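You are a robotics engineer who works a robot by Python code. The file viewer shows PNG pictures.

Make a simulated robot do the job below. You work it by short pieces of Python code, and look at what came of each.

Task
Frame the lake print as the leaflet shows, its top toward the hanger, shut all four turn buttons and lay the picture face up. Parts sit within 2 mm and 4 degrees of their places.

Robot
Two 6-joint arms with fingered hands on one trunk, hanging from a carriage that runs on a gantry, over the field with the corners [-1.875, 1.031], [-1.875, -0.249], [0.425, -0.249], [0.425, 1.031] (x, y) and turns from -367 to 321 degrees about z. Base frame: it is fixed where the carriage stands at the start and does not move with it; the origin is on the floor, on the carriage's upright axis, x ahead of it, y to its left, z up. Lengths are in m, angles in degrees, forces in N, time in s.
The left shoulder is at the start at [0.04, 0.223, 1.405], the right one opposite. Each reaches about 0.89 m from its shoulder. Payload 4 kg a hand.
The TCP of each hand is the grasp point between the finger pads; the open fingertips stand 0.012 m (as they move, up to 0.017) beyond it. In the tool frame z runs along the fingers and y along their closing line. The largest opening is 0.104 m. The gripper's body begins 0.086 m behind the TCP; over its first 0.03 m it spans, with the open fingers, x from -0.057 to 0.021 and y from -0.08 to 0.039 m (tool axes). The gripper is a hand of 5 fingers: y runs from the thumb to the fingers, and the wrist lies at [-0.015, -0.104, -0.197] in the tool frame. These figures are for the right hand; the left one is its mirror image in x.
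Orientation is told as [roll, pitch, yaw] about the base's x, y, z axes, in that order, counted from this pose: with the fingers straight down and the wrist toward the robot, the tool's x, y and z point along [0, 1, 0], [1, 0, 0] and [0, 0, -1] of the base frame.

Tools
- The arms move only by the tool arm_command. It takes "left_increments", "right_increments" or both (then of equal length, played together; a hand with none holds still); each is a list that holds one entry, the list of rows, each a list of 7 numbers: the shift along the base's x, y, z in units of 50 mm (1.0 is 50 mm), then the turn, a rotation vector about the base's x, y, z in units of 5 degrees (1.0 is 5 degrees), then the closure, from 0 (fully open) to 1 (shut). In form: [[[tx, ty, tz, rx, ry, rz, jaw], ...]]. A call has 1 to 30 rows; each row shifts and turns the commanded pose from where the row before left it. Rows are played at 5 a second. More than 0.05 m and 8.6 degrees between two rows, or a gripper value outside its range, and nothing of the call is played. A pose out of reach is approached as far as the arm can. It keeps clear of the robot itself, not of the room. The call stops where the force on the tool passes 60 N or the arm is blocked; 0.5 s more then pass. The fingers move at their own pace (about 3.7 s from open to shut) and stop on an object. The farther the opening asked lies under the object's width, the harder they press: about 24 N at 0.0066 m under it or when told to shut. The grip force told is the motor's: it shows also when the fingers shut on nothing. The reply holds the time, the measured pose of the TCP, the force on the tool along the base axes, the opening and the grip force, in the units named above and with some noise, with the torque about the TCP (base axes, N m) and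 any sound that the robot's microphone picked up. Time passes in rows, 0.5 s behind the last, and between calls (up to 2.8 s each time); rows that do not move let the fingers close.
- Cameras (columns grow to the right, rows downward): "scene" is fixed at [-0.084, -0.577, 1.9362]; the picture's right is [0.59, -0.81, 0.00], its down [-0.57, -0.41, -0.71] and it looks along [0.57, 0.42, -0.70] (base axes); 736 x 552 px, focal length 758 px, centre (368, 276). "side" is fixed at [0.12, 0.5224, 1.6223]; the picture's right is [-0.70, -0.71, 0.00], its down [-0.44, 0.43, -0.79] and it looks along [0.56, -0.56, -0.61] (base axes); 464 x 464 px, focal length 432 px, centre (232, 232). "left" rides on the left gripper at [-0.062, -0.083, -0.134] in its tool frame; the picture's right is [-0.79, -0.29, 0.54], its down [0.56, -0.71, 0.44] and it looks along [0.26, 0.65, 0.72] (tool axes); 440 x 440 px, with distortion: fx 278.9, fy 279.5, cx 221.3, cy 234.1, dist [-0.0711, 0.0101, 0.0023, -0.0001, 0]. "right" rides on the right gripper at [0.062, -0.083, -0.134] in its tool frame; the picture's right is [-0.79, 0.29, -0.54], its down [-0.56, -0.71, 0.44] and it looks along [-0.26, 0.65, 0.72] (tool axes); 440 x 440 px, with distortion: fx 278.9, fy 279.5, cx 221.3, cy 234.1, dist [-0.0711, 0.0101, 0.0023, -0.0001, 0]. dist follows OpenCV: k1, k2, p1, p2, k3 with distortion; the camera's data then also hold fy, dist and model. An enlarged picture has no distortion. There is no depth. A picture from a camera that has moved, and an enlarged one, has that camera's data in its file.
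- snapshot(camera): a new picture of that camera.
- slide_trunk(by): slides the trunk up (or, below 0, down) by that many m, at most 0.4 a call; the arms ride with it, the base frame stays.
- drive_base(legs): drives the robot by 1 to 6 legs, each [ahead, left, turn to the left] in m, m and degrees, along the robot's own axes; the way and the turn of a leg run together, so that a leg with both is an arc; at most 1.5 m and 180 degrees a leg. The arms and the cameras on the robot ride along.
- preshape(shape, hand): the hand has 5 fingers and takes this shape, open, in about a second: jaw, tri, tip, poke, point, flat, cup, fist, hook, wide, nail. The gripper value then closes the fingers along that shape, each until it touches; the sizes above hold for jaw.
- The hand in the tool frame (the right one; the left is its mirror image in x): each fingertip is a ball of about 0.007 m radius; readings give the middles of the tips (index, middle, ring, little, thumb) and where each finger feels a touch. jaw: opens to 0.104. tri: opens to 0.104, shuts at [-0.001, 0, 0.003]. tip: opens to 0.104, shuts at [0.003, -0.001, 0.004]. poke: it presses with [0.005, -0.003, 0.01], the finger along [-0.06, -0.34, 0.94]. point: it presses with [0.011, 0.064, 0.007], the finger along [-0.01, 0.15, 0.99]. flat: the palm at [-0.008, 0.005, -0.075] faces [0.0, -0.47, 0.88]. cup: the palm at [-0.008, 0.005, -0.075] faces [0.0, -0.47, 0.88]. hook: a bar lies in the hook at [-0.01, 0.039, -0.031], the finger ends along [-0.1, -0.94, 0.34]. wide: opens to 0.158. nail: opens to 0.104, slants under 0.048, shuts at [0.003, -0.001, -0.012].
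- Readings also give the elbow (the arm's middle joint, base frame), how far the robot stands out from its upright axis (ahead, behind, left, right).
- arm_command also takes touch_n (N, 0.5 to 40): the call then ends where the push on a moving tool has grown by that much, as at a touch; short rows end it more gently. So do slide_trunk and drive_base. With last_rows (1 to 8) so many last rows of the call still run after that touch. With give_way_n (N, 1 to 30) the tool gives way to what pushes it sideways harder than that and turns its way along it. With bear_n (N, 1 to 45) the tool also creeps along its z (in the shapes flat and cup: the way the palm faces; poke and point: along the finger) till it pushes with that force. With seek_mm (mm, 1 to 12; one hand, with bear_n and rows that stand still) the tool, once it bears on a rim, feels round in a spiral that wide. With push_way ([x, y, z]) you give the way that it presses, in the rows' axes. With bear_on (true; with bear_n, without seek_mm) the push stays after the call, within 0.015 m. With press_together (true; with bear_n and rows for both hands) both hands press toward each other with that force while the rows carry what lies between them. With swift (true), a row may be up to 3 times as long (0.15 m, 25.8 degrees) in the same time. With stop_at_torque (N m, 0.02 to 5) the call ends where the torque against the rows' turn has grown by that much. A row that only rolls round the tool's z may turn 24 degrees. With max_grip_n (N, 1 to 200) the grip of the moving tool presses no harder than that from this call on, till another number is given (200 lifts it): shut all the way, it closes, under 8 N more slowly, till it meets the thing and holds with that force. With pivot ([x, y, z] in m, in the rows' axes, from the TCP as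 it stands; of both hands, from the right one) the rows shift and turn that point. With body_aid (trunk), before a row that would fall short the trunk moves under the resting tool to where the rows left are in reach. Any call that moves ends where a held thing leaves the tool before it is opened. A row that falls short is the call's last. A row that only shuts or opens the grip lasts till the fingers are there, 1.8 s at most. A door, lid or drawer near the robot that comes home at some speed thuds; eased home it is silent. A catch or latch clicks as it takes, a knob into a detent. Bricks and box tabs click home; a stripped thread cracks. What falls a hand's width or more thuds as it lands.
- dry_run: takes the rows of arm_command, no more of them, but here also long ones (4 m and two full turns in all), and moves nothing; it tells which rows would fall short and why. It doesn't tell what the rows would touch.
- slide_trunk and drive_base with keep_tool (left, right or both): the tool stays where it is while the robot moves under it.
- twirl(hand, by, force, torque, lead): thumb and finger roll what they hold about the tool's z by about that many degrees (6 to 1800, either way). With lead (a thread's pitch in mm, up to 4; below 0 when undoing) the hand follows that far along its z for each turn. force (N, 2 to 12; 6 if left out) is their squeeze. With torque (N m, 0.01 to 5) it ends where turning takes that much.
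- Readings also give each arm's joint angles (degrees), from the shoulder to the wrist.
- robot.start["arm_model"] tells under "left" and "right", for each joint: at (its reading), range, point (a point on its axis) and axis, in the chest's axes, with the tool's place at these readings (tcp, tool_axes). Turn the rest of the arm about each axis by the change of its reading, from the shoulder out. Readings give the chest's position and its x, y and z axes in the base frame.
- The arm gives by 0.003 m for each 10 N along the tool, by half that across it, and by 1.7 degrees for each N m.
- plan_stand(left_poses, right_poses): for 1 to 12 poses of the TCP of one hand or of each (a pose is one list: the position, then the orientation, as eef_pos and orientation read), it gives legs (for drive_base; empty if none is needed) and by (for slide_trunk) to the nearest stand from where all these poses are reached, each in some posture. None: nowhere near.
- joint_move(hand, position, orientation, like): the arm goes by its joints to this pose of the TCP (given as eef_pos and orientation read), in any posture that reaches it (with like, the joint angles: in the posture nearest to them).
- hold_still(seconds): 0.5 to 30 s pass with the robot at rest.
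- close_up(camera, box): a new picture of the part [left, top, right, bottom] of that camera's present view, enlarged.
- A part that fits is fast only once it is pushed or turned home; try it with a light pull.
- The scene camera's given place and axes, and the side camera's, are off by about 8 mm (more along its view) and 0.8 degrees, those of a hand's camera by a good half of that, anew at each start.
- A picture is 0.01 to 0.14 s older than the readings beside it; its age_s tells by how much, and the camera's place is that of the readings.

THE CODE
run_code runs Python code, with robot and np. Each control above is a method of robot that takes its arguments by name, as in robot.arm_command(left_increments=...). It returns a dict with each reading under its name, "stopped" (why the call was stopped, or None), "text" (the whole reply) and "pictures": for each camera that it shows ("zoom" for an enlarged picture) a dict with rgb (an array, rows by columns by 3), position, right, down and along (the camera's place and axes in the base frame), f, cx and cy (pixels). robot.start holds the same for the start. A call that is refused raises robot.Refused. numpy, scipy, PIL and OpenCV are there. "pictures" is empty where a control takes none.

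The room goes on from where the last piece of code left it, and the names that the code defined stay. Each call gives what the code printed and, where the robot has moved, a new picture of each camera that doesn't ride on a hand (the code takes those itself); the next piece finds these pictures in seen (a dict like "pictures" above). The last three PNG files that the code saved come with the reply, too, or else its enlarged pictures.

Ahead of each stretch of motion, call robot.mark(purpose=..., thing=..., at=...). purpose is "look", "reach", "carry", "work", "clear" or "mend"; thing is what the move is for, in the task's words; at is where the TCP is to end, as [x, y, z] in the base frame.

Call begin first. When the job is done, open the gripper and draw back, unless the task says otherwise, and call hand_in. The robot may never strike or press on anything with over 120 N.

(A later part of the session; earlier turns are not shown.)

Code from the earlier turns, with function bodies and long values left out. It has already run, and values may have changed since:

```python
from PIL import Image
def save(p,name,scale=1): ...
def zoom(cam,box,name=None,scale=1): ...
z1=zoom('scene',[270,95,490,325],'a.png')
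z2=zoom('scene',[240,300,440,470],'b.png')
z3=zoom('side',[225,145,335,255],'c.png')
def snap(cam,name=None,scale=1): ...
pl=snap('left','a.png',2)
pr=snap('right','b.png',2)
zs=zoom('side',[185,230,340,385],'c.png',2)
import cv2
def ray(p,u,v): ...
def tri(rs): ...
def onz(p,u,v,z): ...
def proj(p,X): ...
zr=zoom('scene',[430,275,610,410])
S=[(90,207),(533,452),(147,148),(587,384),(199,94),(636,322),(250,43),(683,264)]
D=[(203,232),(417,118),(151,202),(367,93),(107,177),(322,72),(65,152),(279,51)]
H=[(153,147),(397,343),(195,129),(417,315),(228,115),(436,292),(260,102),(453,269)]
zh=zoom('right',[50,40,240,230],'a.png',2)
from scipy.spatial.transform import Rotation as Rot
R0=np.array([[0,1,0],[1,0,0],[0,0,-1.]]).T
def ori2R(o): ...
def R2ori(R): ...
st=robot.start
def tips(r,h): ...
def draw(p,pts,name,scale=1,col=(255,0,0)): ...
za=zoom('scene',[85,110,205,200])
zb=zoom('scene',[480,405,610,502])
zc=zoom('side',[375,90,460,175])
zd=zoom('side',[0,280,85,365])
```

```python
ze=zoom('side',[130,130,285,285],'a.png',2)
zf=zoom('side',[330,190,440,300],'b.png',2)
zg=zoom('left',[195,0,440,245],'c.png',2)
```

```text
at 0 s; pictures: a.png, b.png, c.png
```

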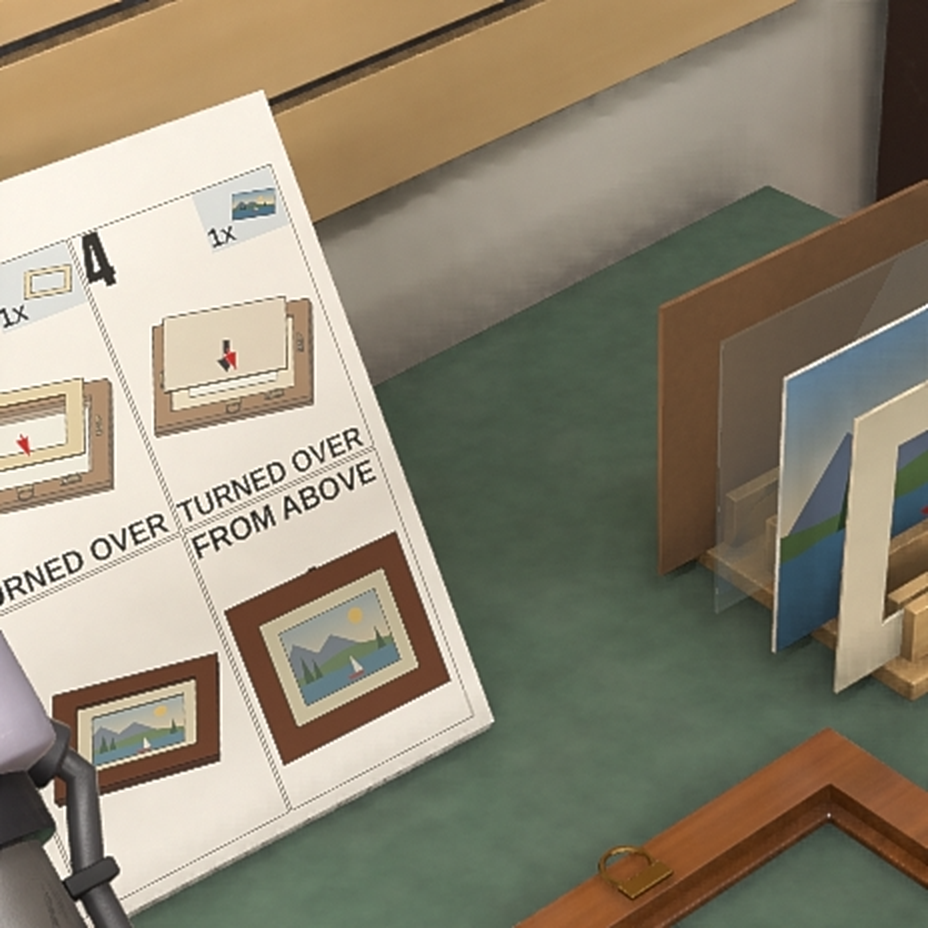

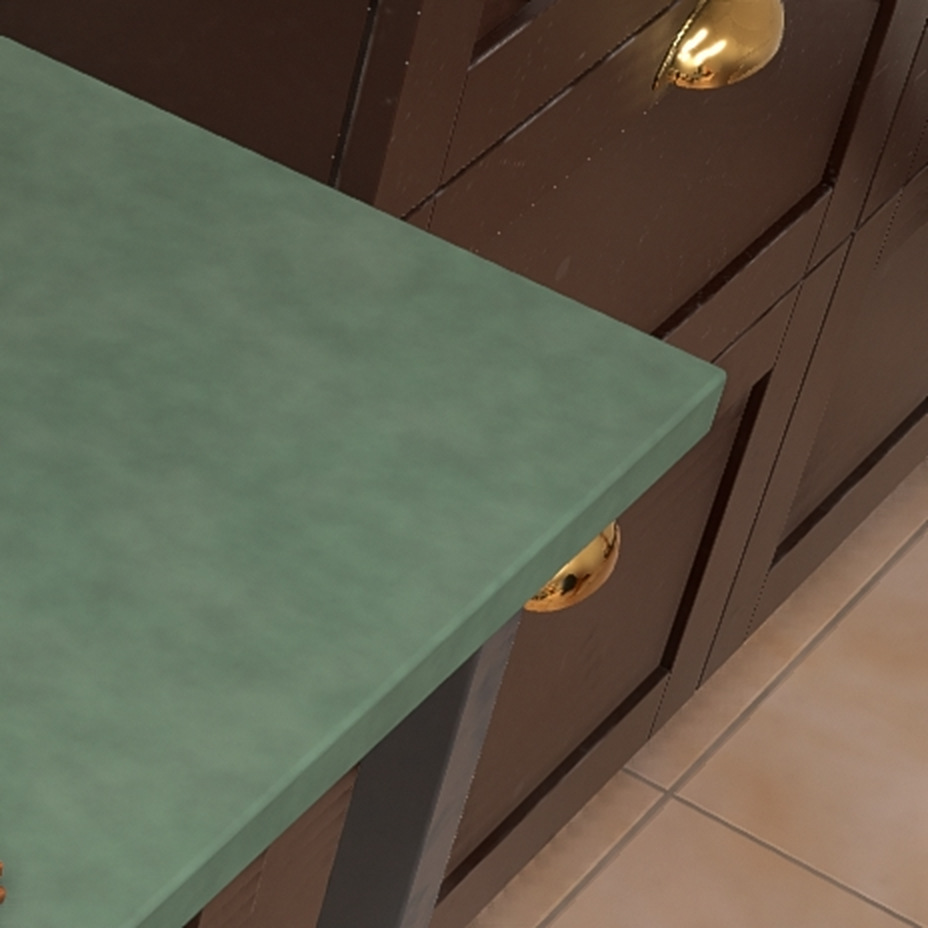

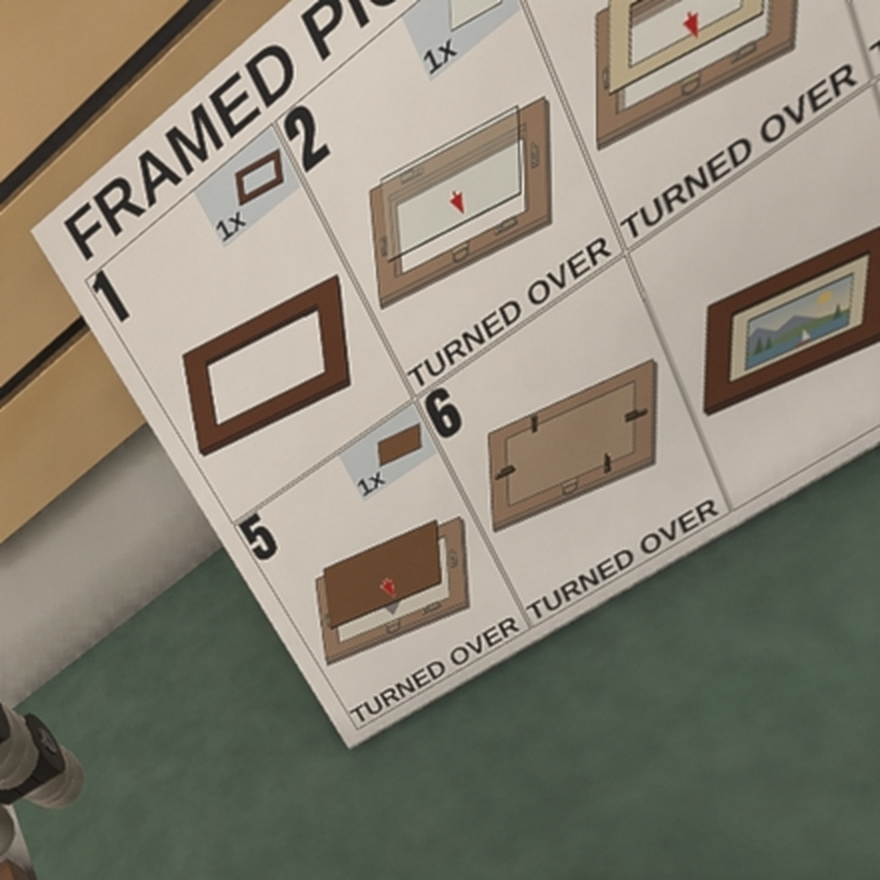

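```python
from scipy.optimize import least_squares
CAMS=['scene','side','left','right']
corr={c:np.zeros(6) for c in CAMS}
def fix(p,cam,c=None):
    c=corr[cam] if c is None else c
    M=np.stack([p['right'],p['down'],p['along']],1)
    U,_,Vt=np.linalg.svd(M);M=U@Vt
    M2=M@Rot.from_rotvec(c[:3]).as_matrix()
    q=dict(p);q['position']=np.array(p['position'])+M@c[3:];q['right'],q['down'],q['along']=M2.T
    return q
obs=[];known={}
def add(cam,p,sc,d,sig=1.5):
    for n,uv in d.items(): obs.append((cam,p,np.array(uv,float)/sc,n,sig/sc))
fn=['fo_FL','fo_FR','fo_NR','fo_NL','fi_FL','fi_FR','fi_NR','fi_NL']
add('scene',z2,1,dict(zip(fn,[(308,55),(661,262),(429,516),(65,269),(314,100),(595,268),(420,453),(134,262)])))
add('side',zs,2,dict(zip(fn,[(50,416),(498,128),(869,375),(415,739),(143,418),(500,185),(776,372),(415,648)])),2)
sn=['mat_L','mat_R','pr_L','pr_R','gl_L','gl_R','bk_L','bk_R']
add('scene',zr,1,dict(zip(sn,S)))
add('side',z3,1,dict(zip(sn,D)))
add('right',zh,2,dict(zip(sn,[(138,169),(690,628),(234,130),(740,564),(311,100),(779,511),(381,73),(815,465)])),2.5)
add('right',zh,2,{'mat_BL':(81,513),'mat_BR':(517,841),'lf_back':(277,115),'mw_TL':(204,309)},2.5)
add('scene',zr,1,{'mat_BL':(67,439),'mw_TL':(140,282)})
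add('side',z3,1,{'mat_BL':(189,424),'mat_BR':(389,302),'mw_TL':(232,249),'tb_FR':(139,68)})
add('scene',z1,1,{'lf_TL':(208,19),'lf_TR':(604,205),'lf_BL':(111,329),'lf_BR':(469,546),'lf_back':(603,427),'tb_FL':(97,150),'g1':(244,241),'g2':(328,287),'g3':(421,338)})
add('side',ze,2,{'lf_TR':(262,91),'lf_BR':(494,721),'g3':(181,533)},2)
add('left',zg,2,{'lf_TL':(31,231),'lf_BL':(351,748),'g1':(417,399),'g2':(624,252)},2.5)
add('right',pr,2,{'lf_BR':(85,168),'fo_FR':(84,286),'tb_FR':(515,327),'fi_FR':(29,280)},2.5)
add('scene',st['pictures']['scene'],1,{'tb_FR':(702,348),'tb_NL':(68,298)},1)
add('side',zf,2,{'tb_NR':(727,372)},3)
tl=tips(st,'left');tr=tips(st,'right')
for i,n in enumerate(['i','m','r','l','t']): known['L0'+n]=tl[i];known['R0'+n]=tr[i]
add('scene',za,1,{'L0t':(182,446),'L0i':(514,272),'L0m':(461,252),'L0r':(415,217)},5)
add('scene',zb,1,{'R0t':(113,449),'R0l':(606,143)},6)
add('side',zc,2,{'R0t':(708,800),'R0i':(165,640),'R0m':(217,612),'R0r':(268,566)},6)
add('side',zd,2,{'L0t':(765,725),'L0r':(120,333),'L0m':(279,270)},10)
add('left',pl,2,{'L0i':(421,430),'L0m':(376,460),'L0t':(511,785)},6)
add('right',pr,2,{'R0i':(451,429),'R0m':(496,458),'R0t':(346,790)},6)
def extra(P):
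    r=[]
    zf_=np.mean([P[n][2] for n in fn]); r+=[(P[n][2]-zf_)/0.0004 for n in fn]
    zs_=np.mean([P[n][2] for n in sn]); r+=[(P[n][2]-zs_)/0.0007 for n in sn]
    tb=['tb_FR','tb_FL','tb_NL','tb_NR']
    zt=np.mean([P[n][2] for n in tb]); r+=[(P[n][2]-zt)/0.0005 for n in tb]
    return r
P={}
def bundle(verbose=True):
    names=sorted({o[3] for o in obs if o[3] not in known})
    x0=[corr[c] for c in CAMS]
    for n in names:
        if n in P: x0.append(P[n]);continue
        oo=[o for o in obs if o[3]==n]
        if len(oo)>1: x0.append(tri([ray(fix(o[1],o[0]),*o[2]) for o in oo])[0])
        else: x0.append(onz(fix(oo[0][1],oo[0][0]),*oo[0][2],0.85))
    x0=np.concatenate(x0)
    groups={}
    for k,o in enumerate(obs): groups.setdefault(id(o[1]),[]).append(k)
    def f(x,det=False):
        C={c:x[6*i:6*i+6] for i,c in enumerate(CAMS)}
        Q={n:x[24+3*i:27+3*i] for i,n in enumerate(names)};Q.update(known)
        r=np.zeros((len(obs),2))
        for g in groups.values():
            cam,p=obs[g[0]][:2]
            uv=proj(fix(p,cam,C[cam]),np.array([Q[obs[k][3]] for k in g]))
            r[g]=(uv-np.array([obs[k][2] for k in g]))/np.array([obs[k][4] for k in g])[:,None]
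        if det: return r,C,Q
        pri=[]
        for c in CAMS:
            s=1 if c in('scene','side') else .55
            pri+=list(C[c][:3]/np.radians(.8*s))+list(C[c][3:]/(np.array([.008,.008,.012])*s))
        return np.concatenate([r.ravel(),pri,extra(Q)])
    sol=least_squares(f,x0,x_scale=0.001,loss='soft_l1',f_scale=2)
    r,C,Q=f(sol.x,True)
    corr.update(C);P.update({n:Q[n] for n in names})
    cov=np.linalg.inv(sol.jac.T@sol.jac);sd=np.sqrt(np.diag(cov))
    if verbose:
        for c in CAMS: print(c,np.degrees(C[c][:3]).round(2),(C[c][3:]*1000).round(1))
        for i,n in enumerate(names): print(n,Q[n],(sd[24+3*i:27+3*i]*1000).round(1))
        print('rms',np.sqrt((r**2).mean()),[(obs[k][0],obs[k][3],r[k].round(1).tolist()) for k in range(len(obs)) if np.abs(r[k]).max()>1.8])
bundle()
```

```text
scene [ 1.23 -0.2   0.4 ] [ 2.8 -5.2 -6.2]
side [-0.25 -0.05  0.26] [ 0.2  0.8 -6.4]
left [ 0.09 -0.08  0.  ] [ 2.1  2.9 -0.4]
right [-0.14 -0.22 -0.54] [2.  0.2 0.2]
bk_L [ 0.8109 -0.1933  1.0154] [1.5 0.8 1.2]
bk_R [ 0.7995 -0.395   1.0152] [1.6 1.1 1.2]
fi_FL [0.6577 0.0693 0.8677] [1.4 0.9 1.1]
fi_FR [ 0.6491 -0.1345  0.8676] [1.4 0.9 1.1]
fi_NL [0.5049 0.0757 0.8677] [1.1 0.8 1. ]
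fi_NR [ 0.4957 -0.1279  0.8677] [1.1 0.9 1. ]
fo_FL [0.6844 0.0947 0.8677] [1.5 0.9 1.1]
fo_FR [ 0.6743 -0.1621  0.8676] [1.5 0.9 1.1]
fo_NL [0.4787 0.104  0.8676] [1.  0.8 1. ]
fo_NR [ 0.4683 -0.1536  0.8675] [1.1 0.9 1. ]
g1 [0.8929 0.2349 0.9723] [3.5 2.6 3.4]
g2 [0.8829 0.1368 0.9736] [3.4 2.4 3.4]
g3 [0.872  0.0346 0.9755] [2.  1.  1.8]
gl_L [ 0.7714 -0.1907  1.0153] [1.3 0.8 1.1]
gl_R [ 0.7602 -0.3924  1.0152] [1.5 1.  1.2]
lf_BL [0.8326 0.3506 0.8562] [3.9 3.3 4.6]
lf_BR [ 0.7936 -0.0679  0.8568] [2.  1.1 1.8]
lf_TL [0.9818 0.3362 1.1142] [4.1 2.9 3. ]
lf_TR [ 0.9427 -0.0812  1.1151] [1.8 1.1 1.7]
lf_back [ 0.9816 -0.0857  0.8556] [8.6 4.  7.4]
mat_BL [ 0.6902 -0.1868  0.8646] [1.5 0.9 1.5]
mat_BR [ 0.6789 -0.388   0.8648] [2.  1.5 2.2]
mat_L [ 0.6891 -0.1866  1.0153] [1.1 0.7 1.1]
mat_R [ 0.678  -0.3876  1.0152] [1.2 0.9 1.1]
mw_TL [ 0.6869 -0.2141  0.9898] [1.2 0.8 1.2]
pr_L [ 0.7319 -0.1886  1.0153] [1.2 0.8 1.1]
pr_R [ 0.7204 -0.3902  1.0154] [1.4 1.  1.2]
tb_FL [1.0482 0.5574 0.8514] [4.3 3.8 3.2]
tb_FR [ 1.05   -0.5325  0.8514] [4.2 2.6 3.1]
tb_NL [0.4384 0.5597 0.8514] [2.7 4.6 3.2]
tb_NR [ 0.4355 -0.5348  0.8514] [1.9 4.4 3.2]
rms 0.2976474871426221 []
at 0 s; pictures: none, as the robot has not moved
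```

```python
def zoomat(cam,X,w,name=None,scale=1,base=None):
    b=base if base is not None else (st['pictures'][cam] if cam in('scene','side') else snap(cam))
    u,v=proj(fix(b,cam),X)[0]
    H_,W_=b['rgb'].shape[:2];h=w*H_/W_
    l=min(max(u-w/2,0),W_-w);t=min(max(v-h/2,0),H_-h)
    return zoom(cam,[float(l),float(t),float(l+w),float(t+h)],name,scale)
q1=zoomat('scene',[0.665,0.02,0.868],90,'a.png',1.5)
q2=zoomat('scene',[0.53,-0.125,0.868],100,'b.png',1.5)
q3=zoomat('side',[0.61,-0.135,0.868],60,'c.png',2)
```

```text
at 0 s; pictures: a.png, b.png, c.png
```

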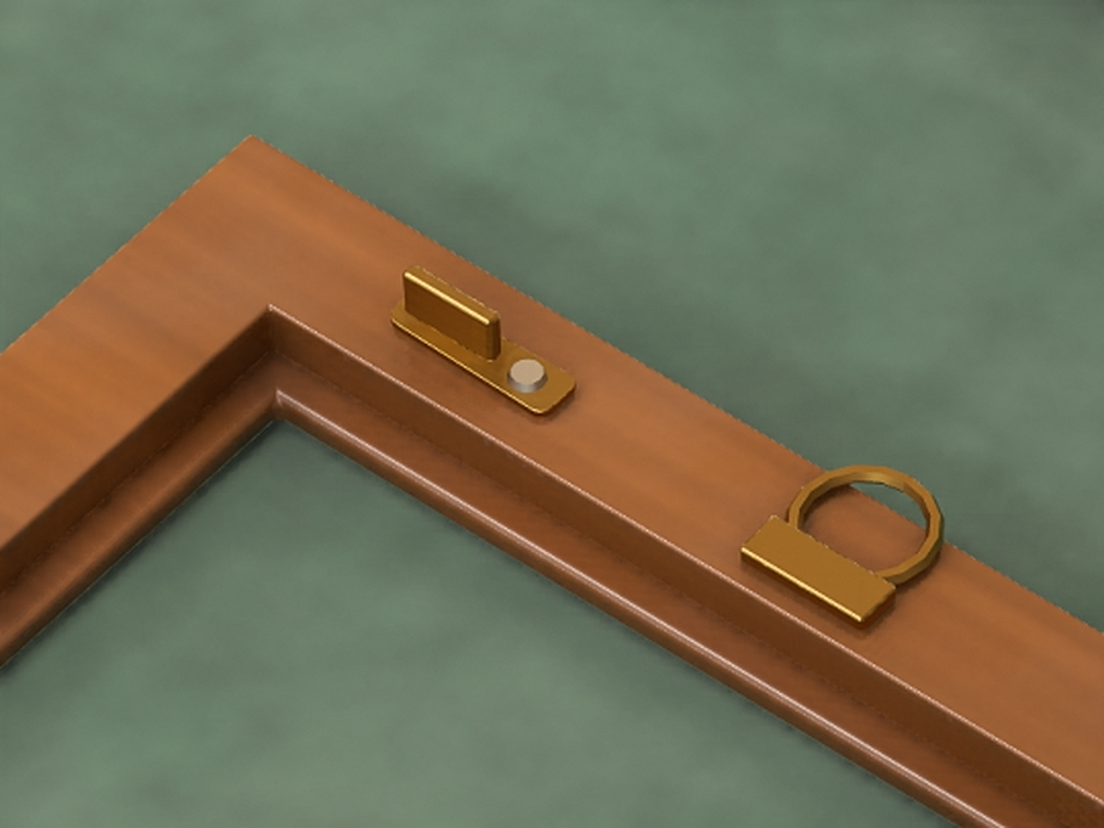

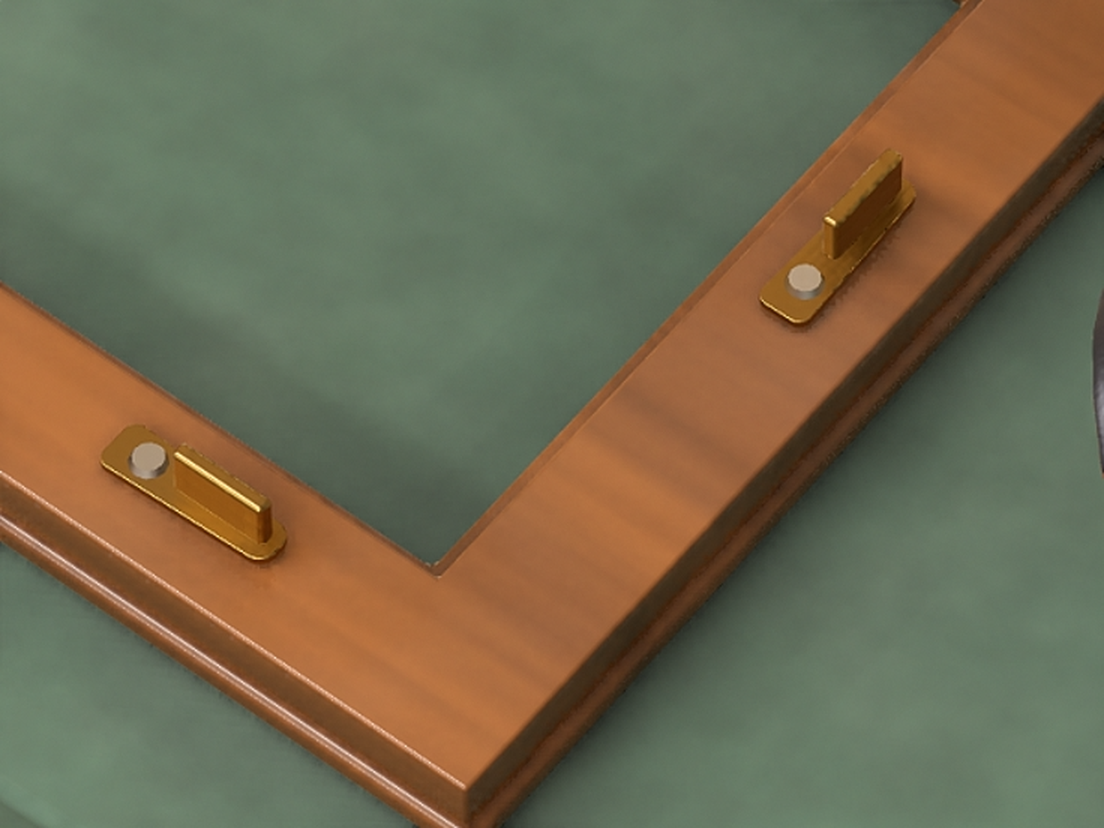

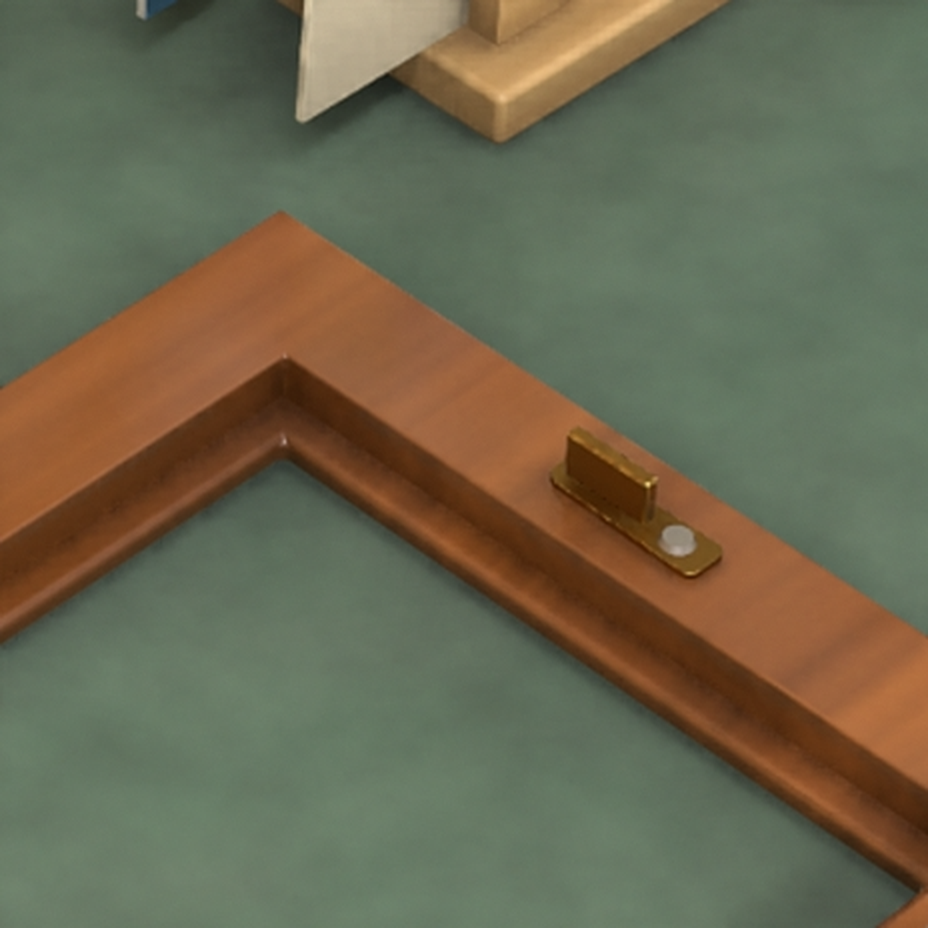

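```python
def Rz(a): return Rot.from_euler('z',a,degrees=True).as_matrix()
def Ry(a): return Rot.from_euler('y',a,degrees=True).as_matrix()
def Rx(a): return Rot.from_euler('x',a,degrees=True).as_matrix()
FC=np.mean([P[n] for n in fn],0)
ey=(P['fo_FL']+P['fo_NL']+P['fi_FL']+P['fi_NL']-P['fo_FR']-P['fo_NR']-P['fi_FR']-P['fi_NR'])
ex=(P['fo_FL']-P['fo_NL']+P['fi_FL']-P['fi_NL']+P['fo_FR']-P['fo_NR']+P['fi_FR']-P['fi_NR'])
FY=np.degrees(np.mean([np.arctan2(-ey[0],ey[1]),np.arctan2(ex[1],ex[0])]))
print(FC,FY)
def toF(X): return Rz(FY).T@(np.array(X)-FC)
def fromF(x): return FC+Rz(FY)@np.array(x)
for n in fn: print(n,toF(P[n]))
f1=fix(q1,'scene');f2=fix(q2,'scene');f3=fix(q3,'side')
print('corner',toF(onz(f1,271/1.5,305/1.5,FC[2])),toF(onz(f3,143,177.5,FC[2])))
for dz in(-.008,-.009,-.010,-.011):
    print(dz,toF(onz(f1,273/1.5,354/1.5,FC[2]+dz)),toF(onz(f1,277/1.5,398/1.5,FC[2]+dz)),toF(onz(f3,142.5,200,FC[2]+dz)),toF(onz(f3,142,220,FC[2]+dz)))
for dz in(.002,.0035):
    print('piv',toF(onz(f1,526/1.5,372/1.5,FC[2]+dz)),toF(onz(f2,148/1.5,456/1.5,FC[2]+dz)),toF(onz(f2,805/1.5,277/1.5,FC[2]+dz)),toF(onz(f3,339,269,FC[2]+dz)),toF(onz(fix(z2,'scene'),210,165,FC[2]+dz)))
print('fin',[toF(tri([ray(f2,a[0]/1.5,a[1]/1.5),ray(f3,b[0]/2,b[1]/2)])[0]) for a,b in [((895,152),(574,431)),((829,221),(652,481)),((805,277),(678,538)),((910,188),(558,470)),((778,314),(709,565))]])
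print('ring',toF(onz(f1,915/1.5,478/1.5,FC[2]+.003)),toF(onz(f1,742/1.5,548/1.5,FC[2]+.003)),toF(onz(f1,862/1.5,621/1.5,FC[2]+.003)))
# mat window
def onplane(p,u,v,X0,n):
    o,d=ray(p,u,v);return o+d*((X0-o)@n)/(d@n)
nR=Rz(-3.2)@[1,0,0];fh=fix(zh,'right')
for uv in[(138,169),(690,628),(517,841),(81,513),(204,309),(589,622),(485,768),(157,519),(178,545),(452,752)]:
    print(Rz(-3.2).T@(onplane(fh,uv[0]/2,uv[1]/2,P['mat_L'],nR)-P['mat_L']))
AM=st['arm_model']
def fk(h,q):
    m=AM[h];R=np.eye(3);t=np.zeros(3);pts=[]
    for i in range(7):
        p0=np.array(m['point'][i]);pts.append(R@p0+t)
        if i==2: continue
        a=np.array(m['axis'][i]);Ri=Rot.from_rotvec(a/np.linalg.norm(a)*np.radians(q[i]-m['at'][i])).as_matrix()
        t=t+R@(p0-Ri@p0);R=R@Ri
    return R@np.array(m['tcp'])+t,R@np.array(m['tool_axes']).T,np.array(pts)
IDX=[0,1,3,4,5,6]
def ik(h,X,R,stand,q0):
    bx,by,bh,cz=stand;B=Rz(bh);c=np.array([bx,by,cz])
    Xl=B.T@(np.array(X)-c);Rl=B.T@R
    rg=np.array(AM[h]['range'])[IDX]
    def f(x):
        q=np.zeros(7);q[IDX]=x;p,r,_=fk(h,q)
        return np.concatenate([(p-Xl)*1000,np.degrees(Rot.from_matrix(r@Rl.T).as_rotvec())*3])
    s=least_squares(f,np.clip(np.array(q0,float)[IDX],rg[:,0]+.1,rg[:,1]-.1),bounds=(rg[:,0],rg[:,1]),max_nfev=40)
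    q=np.zeros(7);q[IDX]=s.x
    return q,np.linalg.norm(s.fun),fk(h,q)[2]@B.T+c
```

```text
[ 0.5766 -0.0293  0.8676] -2.413175573751946
fo_FL [0.1025 0.1284 0.0001]
fo_FR [ 0.1032 -0.1286 -0.    ]
fo_NR [-0.103  -0.1288 -0.0001]
fo_NL [-0.1035  0.1291 -0.0001]
fi_FL [0.0768 0.1019 0.    ]
fi_FR [ 0.0768 -0.102  -0.    ]
fi_NR [-0.0767 -0.1019  0.    ]
fi_NL [-0.0761  0.1019  0.    ]
corner [0.077  0.1023 0.    ] [ 0.0767 -0.1023  0.    ]
-0.008 [ 0.0746  0.1004 -0.008 ] [ 0.068   0.0939 -0.008 ] [ 0.0748 -0.1006 -0.008 ] [ 0.068  -0.0933 -0.008 ]
-0.009 [ 0.0753  0.101  -0.009 ] [ 0.0687  0.0945 -0.009 ] [ 0.0756 -0.1014 -0.009 ] [ 0.0687 -0.0941 -0.009 ]
-0.01 [ 0.0759  0.1016 -0.01  ] [ 0.0693  0.0951 -0.01  ] [ 0.0763 -0.1023 -0.01  ] [ 0.0695 -0.0949 -0.01  ]
-0.011 [ 0.0766  0.1023 -0.011 ] [ 0.07    0.0957 -0.011 ] [ 0.077  -0.1031 -0.011 ] [ 0.0702 -0.0957 -0.011 ]
piv [0.0892 0.0607 0.002 ] [-0.0877 -0.054   0.002 ] [ 0.0012 -0.1135  0.002 ] [ 0.0008 -0.1153  0.002 ] [0.0008 0.1153 0.002 ]
piv [0.0882 0.0598 0.0035] [-0.0885 -0.0547  0.0035] [ 0.0003 -0.1141  0.0035] [-0.0002 -0.114   0.0035] [-0.0001  0.1143  0.0035]
fin [array([ 0.0235, -0.1142,  0.0112]), array([ 0.0064, -0.1141,  0.0116]), array([ 0.0001, -0.1142,  0.0034]), array([ 0.0266, -0.1152, -0.0005]), array([-0.0069, -0.1143,  0.0018])]
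ring [ 0.1083 -0.0007  0.003 ] [0.0811 0.0114 0.003 ] [ 0.0808 -0.0119  0.003 ]
[0.     0.0002 0.    ]
[-0.    -0.201 -0.   ]
[ 0.     -0.2016 -0.1486]
[ 0.     -0.0012 -0.1484]
[ 0.     -0.0272 -0.0264]
[-0.     -0.1743 -0.0263]
[ 0.     -0.1743 -0.1229]
[ 0.     -0.0289 -0.1234]
[ 0.     -0.0386 -0.1281]
[ 0.     -0.1606 -0.1275]
at 0 s; pictures: none, as the robot has not moved
```

```python
qR0=st['right_joint angles'];qL0=st['left_joint angles']
poses={'start':([0.55,-.35,1.14],[0,0,0]),
'bk_up':([0.805,-.294,1.08],[0,0,-3]),'bk':([0.805,-.294,1.0],[0,0,-3]),'mat':([0.684,-.287,1.0],[0,0,-3]),
'p30':([0.58,-.03,.98],[0,-30,-2]),'p45':([0.55,-.03,.955],[0,-45,-2]),'low':([0.495,-.03,.885],[0,-35,-2]),'low20':([0.495,-.03,.885],[0,-20,-2])}
def trystand(stand,poses,h='right',q=None):
    q=np.array(qR0 if h=='right' else qL0) if q is None else q
    print('stand',stand)
    for n,(X,o) in poses.items():
        q,e,pts=ik(h,X,ori2R(o),stand,q)
        print('  ',n,q.round(0),round(e,1),'elbow',pts[3].round(2),'wrist',pts[5].round(2))
for s in[(0.15,0,0,1.405),(0.1,0,30,1.405),(0.15,-0.1,30,1.405),(0.15,-0.15,45,1.405)]:
    trystand(s,poses)
print(robot.plan_stand(right_poses=[list(X)+list(o) for X,o in poses.values()]))
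print(robot.plan_stand(right_poses=[list(X)+list(o) for X,o in poses.values()]+[[0.726,-.289,1.0,0,0,177],[0.65,-.03,.885,0,50,-2]]))
```

```text
stand (0.15, 0, 0, 1.405)
   start [-18.  76.   0. 144.  37. -69.  57.] 2.1 elbow [ 0.19 -0.56  1.32] wrist [ 0.45 -0.37  1.34]
   bk_up [ 37.   3.   0.  84.   1. -83.   2.] 0.0 elbow [ 0.42 -0.24  1.15] wrist [ 0.7  -0.3   1.28]
   bk [ 32.   2.   0.  76.   1. -71.   2.] 0.0 elbow [ 0.4  -0.24  1.13] wrist [ 0.7 -0.3  1.2]
   mat [ 12.   2.   0. 106.   0. -81.   3.] 0.0 elbow [ 0.29 -0.24  1.08] wrist [ 0.58 -0.3   1.2 ]
   p30 [ -26.  -23.    0.  108.  157.    3. -172.] 62.4 elbow [ 0.08 -0.09  1.11] wrist [ 0.39 -0.05  1.03]
   p45 [ -32.  -23.    0.  105.  147.  -17. -167.] 25.5 elbow [ 0.05 -0.09  1.12] wrist [ 0.33 -0.05  0.98]
   low [ -37.  -23.    0.  102.  151.  -12. -172.] 16.2 elbow [ 0.02 -0.09  1.13] wrist [ 0.29 -0.04  0.96]
   low20 [ -35.  -23.    0.  105.  155.    4. -172.] 44.6 elbow [ 0.03 -0.09  1.13] wrist [ 0.32 -0.05  0.98]
stand (0.1, 0, 30, 1.405)
   start [ -33.   52.    0.  144.   -9. -110.   64.] 121.0 elbow [ 0.3  -0.45  1.21] wrist [ 0.46 -0.19  1.27]
   bk_up [-12.  72.   0. 103.  40. -59.  56.] 0.0 elbow [ 0.42 -0.45  1.3 ] wrist [ 0.7  -0.3   1.28]
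   bk [ -4.  54.   0.  94.  29. -59.  44.] 0.0 elbow [ 0.4  -0.41  1.2 ] wrist [ 0.7 -0.3  1.2]
   mat [-42.  77.   0. 116.  13. -54.  90.] 19.0 elbow [ 0.39 -0.48  1.33] wrist [ 0.59 -0.27  1.19]
   p30 [-25. -20.   0. 113. -66. -31.  54.] 0.0 elbow [ 0.09 -0.13  1.1 ] wrist [ 0.39 -0.04  1.1 ]
   p45 [ -32.  -10.    0.  102. -118.  -31.  117.] 0.0 elbow [ 0.08 -0.2   1.1 ] wrist [ 0.34 -0.04  1.02]
   low [ -36.  -13.    0.   96. -118.  -30.  119.] 0.0 elbow [ 0.06 -0.19  1.12] wrist [ 0.3  -0.04  0.99]
   low20 [-34. -22.   0. 104. -77. -26.  70.] 0.0 elbow [ 0.05 -0.14  1.12] wrist [ 0.33 -0.04  1.03]
stand (0.15, -0.1, 30, 1.405)
   start [  -8.    8.    0.  144.  -36. -115.   15.] 97.6 elbow [ 0.3  -0.32  1.06] wrist [ 0.49 -0.23  1.29]
   bk_up [  1.  47.   0. 116.  21. -84.  49.] 0.0 elbow [ 0.45 -0.47  1.17] wrist [ 0.7  -0.3   1.28]
   bk [ -1.  37.   0. 107.  13. -75.  44.] 0.0 elbow [ 0.42 -0.44  1.13] wrist [ 0.7 -0.3  1.2]
   mat [-23.  39.   0. 128.   5. -77.  57.] 0.0 elbow [ 0.34 -0.5   1.15] wrist [ 0.58 -0.3   1.2 ]
   p30 [ -30.  -23.    0.  103. -118.  -19.  106.] 38.8 elbow [ 0.12 -0.22  1.12] wrist [ 0.38 -0.08  1.05]
   p45 [ -33.  -23.    0.   97. -146.  -31.  133.] 14.9 elbow [ 0.1  -0.23  1.12] wrist [ 0.34 -0.06  1.01]
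   low [ -36.  -23.    0.   90. -146.  -31.  137.] 19.7 elbow [ 0.09 -0.24  1.13] wrist [ 0.3  -0.06  0.97]
   low20 [ -37.  -23.    0.   95. -126.  -18.  120.] 38.9 elbow [ 0.09 -0.24  1.13] wrist [ 0.32 -0.09  1.  ]
stand (0.15, -0.15, 45, 1.405)
   start [ -18.    5.    0.  144.  -50. -115.   26.] 119.6 elbow [ 0.3  -0.36  1.07] wrist [ 0.48 -0.2   1.27]
   bk_up [-25.  75.   0. 122.  26. -83.  88.] 40.5 elbow [ 0.56 -0.52  1.31] wrist [ 0.71 -0.24  1.26]
   bk [-40.  77.   0. 115.  16. -61. 100.] 11.3 elbow [ 0.55 -0.54  1.33] wrist [ 0.7  -0.29  1.19]
   mat [-52.  68.   0. 133.  -2. -75. 107.] 14.2 elbow [ 0.5  -0.56  1.3 ] wrist [ 0.57 -0.28  1.19]
   p30 [ -27.  -23.    0.  104. -102.  -35.   94.] 32.5 elbow [ 0.16 -0.27  1.11] wrist [ 0.39 -0.07  1.06]
   p45 [ -29.  -23.    0.   94. -131.  -45.  122.] 13.4 elbow [ 0.15 -0.28  1.11] wrist [ 0.34 -0.05  1.01]
   low [ -32.  -23.    0.   86. -131.  -44.  129.] 24.1 elbow [ 0.14 -0.28  1.12] wrist [ 0.3  -0.07  0.97]
   low20 [ -34.  -23.    0.   93. -112.  -31.  114.] 42.4 elbow [ 0.13 -0.29  1.13] wrist [ 0.33 -0.09  1.  ]
{'stopped': None, 'text': 'legs: None\nby: None', 'legs': None, 'by': None, 'pictures': {}}
{'stopped': None, 'text': 'legs: None\nby: None', 'legs': None, 'by': None, 'pictures': {}}
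at 0 s; pictures: scene, side
```

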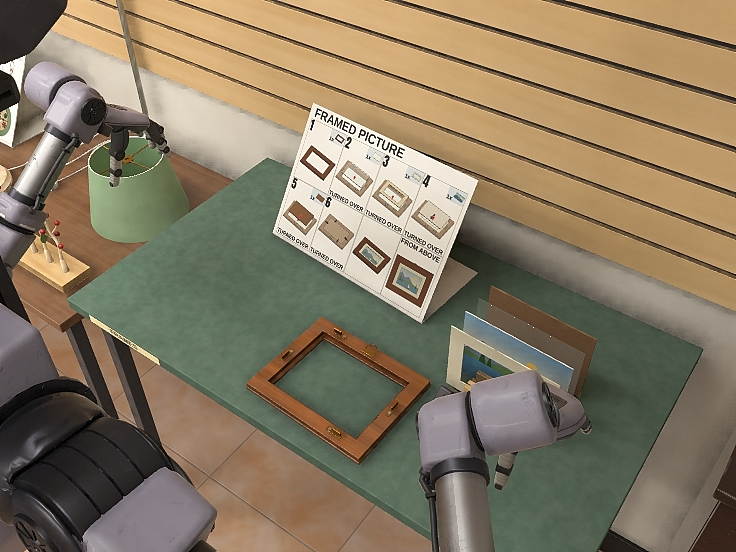

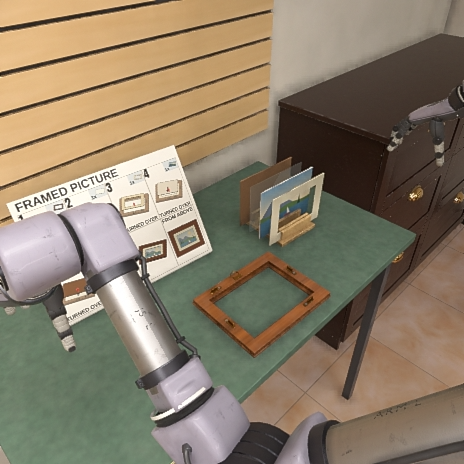

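```python
def rows_long(X0,R0_,seq,jaw=0):
    rows=[];X=np.array(X0,float);R=R0_
    for X1,R1 in seq:
        rows.append(list((np.array(X1)-X)/.05)+list(np.degrees(Rot.from_matrix(R1@R.T).as_rotvec())/5)+[jaw]);X=np.array(X1,float);R=R1
    return [[float(v) for v in r] for r in rows]
def emu(h,stand,poses,cur=None,now=(0,0,0,1.405)):
    cur=cur or st
    B=Rz(now[2])@Rz(stand[2]).T
    seq=[(B@(np.array(X)-[stand[0],stand[1],stand[3]])+[now[0],now[1],now[3]],B@ori2R(o)) for X,o in poses]
    r=robot.dry_run(**{h+'_increments':[rows_long(cur[h+'_eef_pos'],ori2R(cur[h+'_orientation']),seq)]})
    return r
posesL={'bk_up':([0.805,-.294,1.08],[0,0,-3]),'bk':([0.805,-.294,1.0],[0,0,-3]),'mat':([0.684,-.287,1.0],[0,0,-3]),'matup':([0.684,-.287,1.06],[0,0,-3]),
'side':([0.70,-.05,1.06],[0,0,-3]),
'p20':([0.61,-.03,.99],[0,-20,-2]),'mid':([0.55,-.03,.96],[0,-22,-2]),'low':([0.495,-.03,.885],[0,-22,-2]),
'u1':([0.6,-.12,1.07],[0,0,-50]),'u2':([0.68,-.22,1.08],[0,0,-120]),'pr_up':([0.726,-.289,1.07],[0,0,-183]),'pr':([0.726,-.289,1.0],[0,0,-183]),
'prs':([0.70,-.05,1.06],[0,0,-170]),'pr2':([0.58,-.03,1.05],[0,0,-90]),'F30':([0.57,-.03,.98],[0,30,-2]),'Flow':([0.655,-.03,.885],[0,30,-2])}
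for s in[(0.03,-0.19,-30,1.405),(0.13,-0.22,-30,1.405),(0.12,-0.2,-40,1.45),(0.16,-0.245,-20,1.45)]:
    trystand(s,posesL,'left')
print(emu('left',(0.13,-0.22,-30,1.405),list(posesL.values()))['text'])
```

```text
stand (0.03, -0.19, -30, 1.405)
   bk_up [ 50.  -2.   0.  56. -19. -73.  28.] 0.0 elbow [ 0.41 -0.17  1.21] wrist [ 0.7  -0.27  1.28]
   bk [ 47.  -2.   0.  45. -20. -60.  33.] 0.0 elbow [ 0.41 -0.16  1.19] wrist [ 0.7  -0.27  1.2 ]
   mat [ 26. -10.   0.  82. -27. -75.  28.] 0.0 elbow [ 0.3  -0.16  1.11] wrist [ 0.58 -0.27  1.2 ]
   matup [ 30. -11.   0.  87. -27. -84.  24.] 0.0 elbow [ 0.31 -0.17  1.13] wrist [ 0.58 -0.27  1.26]
   side [ 11.  31.   0. 109.  13. -86.  33.] 0.0 elbow [0.34 0.09 1.12] wrist [ 0.6  -0.03  1.26]
   p20 [-21.  25.   0. 118. -19. -53.  52.] 0.0 elbow [0.18 0.15 1.1 ] wrist [ 0.45 -0.01  1.14]
   mid [-31.  17.   0. 118. -32. -44.  58.] 0.0 elbow [0.11 0.14 1.11] wrist [ 0.38 -0.01  1.1 ]
   low [-36.  11.   0. 106. -54. -30.  77.] 0.0 elbow [0.06 0.13 1.11] wrist [ 0.32 -0.01  1.03]
   u1 [-49. 117.   0. 118.  -3. -15. 104.] 0.0 elbow [0.45 0.18 1.48] wrist [ 0.54 -0.03  1.27]
   u2 [-66. 147.   0.  81.  34.  50.  36.] 32.4 elbow [0.51 0.01 1.49] wrist [ 0.72 -0.09  1.28]
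   pr_up [-66. 147.   0.  76.  21.  56. -13.] 147.5 elbow [0.51 0.01 1.5 ] wrist [ 0.73 -0.1   1.29]
   pr [-66. 147.   0.  85.  22.  42. -18.] 163.5 elbow [0.51 0.01 1.49] wrist [ 0.69 -0.1   1.26]
   prs [-66. 140.   0.  66. -10.  69.  11.] 45.5 elbow [0.51 0.05 1.48] wrist [ 0.74 -0.04  1.29]
   pr2 [-45. 101.   0.  98. -28.  32.  83.] 0.0 elbow [0.4  0.24 1.43] wrist [0.59 0.07 1.25]
   F30 [-61. 129.   0. 115.  58. -24. 103.] 0.0 elbow [0.49 0.11 1.48] wrist [ 0.58 -0.02  1.2 ]
   Flow [-66. 129.   0. 104.  55. -15. 104.] 87.1 elbow [0.49 0.11 1.47] wrist [0.62 0.01 1.19]
stand (0.13, -0.22, -30, 1.405)
   bk_up [ 32.  -7.   0.  88. -22. -87.  23.] 0.0 elbow [ 0.44 -0.18  1.13] wrist [ 0.7  -0.27  1.28]
   bk [ 27.  -6.   0.  81. -23. -75.  28.] 0.0 elbow [ 0.42 -0.17  1.11] wrist [ 0.7  -0.27  1.2 ]
   mat [ 10. -19.   0. 103. -34. -78.  21.] 0.0 elbow [ 0.3  -0.19  1.09] wrist [ 0.58 -0.27  1.2 ]
   matup [ 15. -21.   0. 109. -36. -87.  16.] 0.0 elbow [ 0.31 -0.21  1.1 ] wrist [ 0.58 -0.27  1.26]
   side [-15.  48.   0. 130.  17. -82.  55.] 0.0 elbow [0.38 0.19 1.18] wrist [ 0.6  -0.03  1.26]
   p20 [-42.  27.   0. 128. -32. -49.  68.] 0.0 elbow [0.2  0.18 1.16] wrist [ 0.44 -0.01  1.14]
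   mid [-50.  17.   0. 124. -50. -37.  77.] 0.0 elbow [0.12 0.16 1.17] wrist [ 0.38 -0.01  1.1 ]
   low [-53.  12.   0. 108. -79. -28. 106.] 0.0 elbow [0.1  0.14 1.18] wrist [ 0.32 -0.01  1.03]
   u1 [-33.  71.   0. 143.  31. -54.  38.] 3.5 elbow [0.41 0.25 1.29] wrist [ 0.54 -0.04  1.27]
   u2 [-59. 145.   0.  99.  24.  39.  40.] 0.0 elbow [ 0.6  -0.    1.53] wrist [ 0.75 -0.14  1.28]
   pr_up [-61. 147.   0.  89.  12.  52.  -6.] 106.7 elbow [ 0.6  -0.02  1.52] wrist [ 0.77 -0.15  1.28]
   pr [-66. 147.   0.  92.  16.  43. -12.] 118.9 elbow [ 0.61 -0.02  1.49] wrist [ 0.75 -0.14  1.24]
   prs [-66. 136.   0.  75. -15.  72.  14.] 0.0 elbow [0.6  0.04 1.48] wrist [ 0.81 -0.05  1.26]
   pr2 [-32.  85.   0. 102. -63.  51. 109.] 43.1 elbow [0.45 0.25 1.36] wrist [0.65 0.04 1.24]
   F30 [-66. 109.   0.  98. -37.  17. 172.] 71.0 elbow [0.54 0.18 1.42] wrist [0.64 0.04 1.16]
   Flow [-66. 108.   0.  94. -38.   7. 172.] 77.9 elbow [0.53 0.18 1.42] wrist [0.65 0.06 1.15]
stand (0.12, -0.2, -40, 1.45)
   bk_up [ 25.   6.   0.  91. -16. -85.  33.] 0.0 elbow [ 0.45 -0.14  1.15] wrist [ 0.7  -0.27  1.28]
   bk [ 21.   5.   0.  81. -17. -72.  37.] 0.0 elbow [ 0.43 -0.13  1.14] wrist [ 0.7  -0.27  1.2 ]
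   mat [  5.  -7.   0. 102. -28. -77.  35.] 0.0 elbow [ 0.31 -0.12  1.11] wrist [ 0.58 -0.27  1.2 ]
   matup [  9.  -8.   0. 110. -28. -87.  30.] 0.0 elbow [ 0.33 -0.14  1.12] wrist [ 0.58 -0.27  1.26]
   side [-41.  72.   0. 127.   9. -66.  93.] 12.3 elbow [0.47 0.23 1.35] wrist [ 0.59 -0.05  1.25]
   p20 [-50.  31.   0. 119. -45. -48.  94.] 0.0 elbow [0.25 0.21 1.24] wrist [ 0.44 -0.01  1.14]
   mid [-54.  19.   0. 114. -64. -40. 102.] 0.0 elbow [0.18 0.19 1.23] wrist [ 0.38 -0.01  1.1 ]
   low [-53.  12.   0.  99. -89. -34. 124.] 0.0 elbow [0.15 0.16 1.22] wrist [ 0.32 -0.01  1.03]
   u1 [-47.  68.   0. 139.  10. -51.  53.] 21.0 elbow [0.44 0.24 1.34] wrist [ 0.53 -0.06  1.26]
   u2 [-61. 130.   0.  99.  16.  33.  42.] 0.0 elbow [0.62 0.01 1.53] wrist [ 0.75 -0.14  1.28]
   pr_up [-66. 147.   0.  82.   3.  53.   8.] 60.9 elbow [ 0.63 -0.09  1.54] wrist [ 0.78 -0.23  1.3 ]
   pr [-66. 147.   0.  91.   2.  38.   8.] 97.7 elbow [ 0.63 -0.09  1.54] wrist [ 0.74 -0.23  1.28]
   prs [-66. 121.   0.  76. -21.  67.  16.] 3.8 elbow [0.62 0.06 1.5 ] wrist [ 0.8  -0.05  1.26]
   pr2 [-46.  83.   0.  94. -48.  44.  93.] 66.8 elbow [0.51 0.21 1.4 ] wrist [0.67 0.03 1.21]
   F30 [-66.  91.   0.  95. -45.  16. 172.] 70.3 elbow [0.53 0.2  1.43] wrist [0.63 0.06 1.16]
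   Flow [-66.  90.   0.  91. -46.   7. 172.] 88.3 elbow [0.53 0.2  1.42] wrist [0.64 0.08 1.16]
stand (0.16, -0.245, -20, 1.45)
   bk_up [ 29. -18.   0.  83. -29. -77.  18.] 0.0 elbow [ 0.41 -0.21  1.18] wrist [ 0.7  -0.27  1.28]
   bk [ 25. -16.   0.  73. -29. -65.  24.] 0.0 elbow [ 0.4  -0.19  1.16] wrist [ 0.7  -0.27  1.2 ]
   mat [  8. -23.   0.  98. -27. -71.  13.] 21.3 elbow [ 0.3  -0.2   1.14] wrist [ 0.6  -0.24  1.2 ]
   matup [ 12. -23.   0. 105. -25. -83.   9.] 31.1 elbow [ 0.32 -0.21  1.15] wrist [ 0.61 -0.23  1.26]
   side [ -4.  20.   0. 123.   5. -84.  26.] 0.0 elbow [0.32 0.06 1.13] wrist [ 0.6  -0.03  1.26]
   p20 [-35.  12.   0. 121. -25. -37.  44.] 0.0 elbow [0.14 0.08 1.16] wrist [ 0.45 -0.01  1.14]
   mid [-44.  10.   0. 115. -48. -23.  65.] 0.0 elbow [0.09 0.08 1.19] wrist [ 0.38 -0.01  1.1 ]
   low [-47.  14.   0.  98. -97. -18. 121.] 0.0 elbow [0.09 0.1  1.2 ] wrist [ 0.32 -0.01  1.03]
   u1 [ -12.   53.    0.  121. -123.   60.  172.] 4.6 elbow [0.36 0.21 1.24] wrist [ 0.55 -0.03  1.27]
   u2 [  28.   17.    0.   79. -125.  112.   91.] 0.0 elbow [ 0.48 -0.01  1.17] wrist [ 0.75 -0.14  1.28]
   pr_up [  67.    2.    0.   10. -164.  115.   19.] 18.8 elbow [ 0.59 -0.15  1.34] wrist [ 0.85 -0.3   1.26]
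   pr [  56.    2.    0.   22. -164.  112.   18.] 15.4 elbow [ 0.56 -0.14  1.28] wrist [ 0.83 -0.29  1.2 ]
   prs [  64.   25.    0.    2. -164.  115.    6.] 64.2 elbow [ 0.6  -0.01  1.34] wrist [ 0.88 -0.04  1.2 ]
   pr2 [-26.  69.   0. 105. -78.  54. 106.] 0.0 elbow [0.36 0.26 1.33] wrist [0.6  0.07 1.25]
   F30 [-66. 114.   0. 103. -41.   9. 172.] 63.5 elbow [0.51 0.2  1.48] wrist [0.6  0.07 1.21]
   Flow [-66. 116.   0.  99. -40.   4. 172.] 131.1 elbow [0.52 0.19 1.48] wrist [0.63 0.08 1.21]
left hand would fall short: row 3, 4, 5, 9, 10, 11, 12, 13, 14, 15, 16 (row 3: the arm would meet the robot's body; short by 0.06 m and 0.0 degrees; another posture of the arm reaches the last pose; with body_aid the robot looks for a place from which the rows are in reach)
left fingertips at the last pose, as now bent (base frame): [[0.408, 0.44, 0.853], [0.398, 0.459, 0.851], [0.39, 0.478, 0.855], [0.384, 0.502, 0.872], [0.314, 0.403, 0.912]]
at 0 s; pictures: scene, side
```

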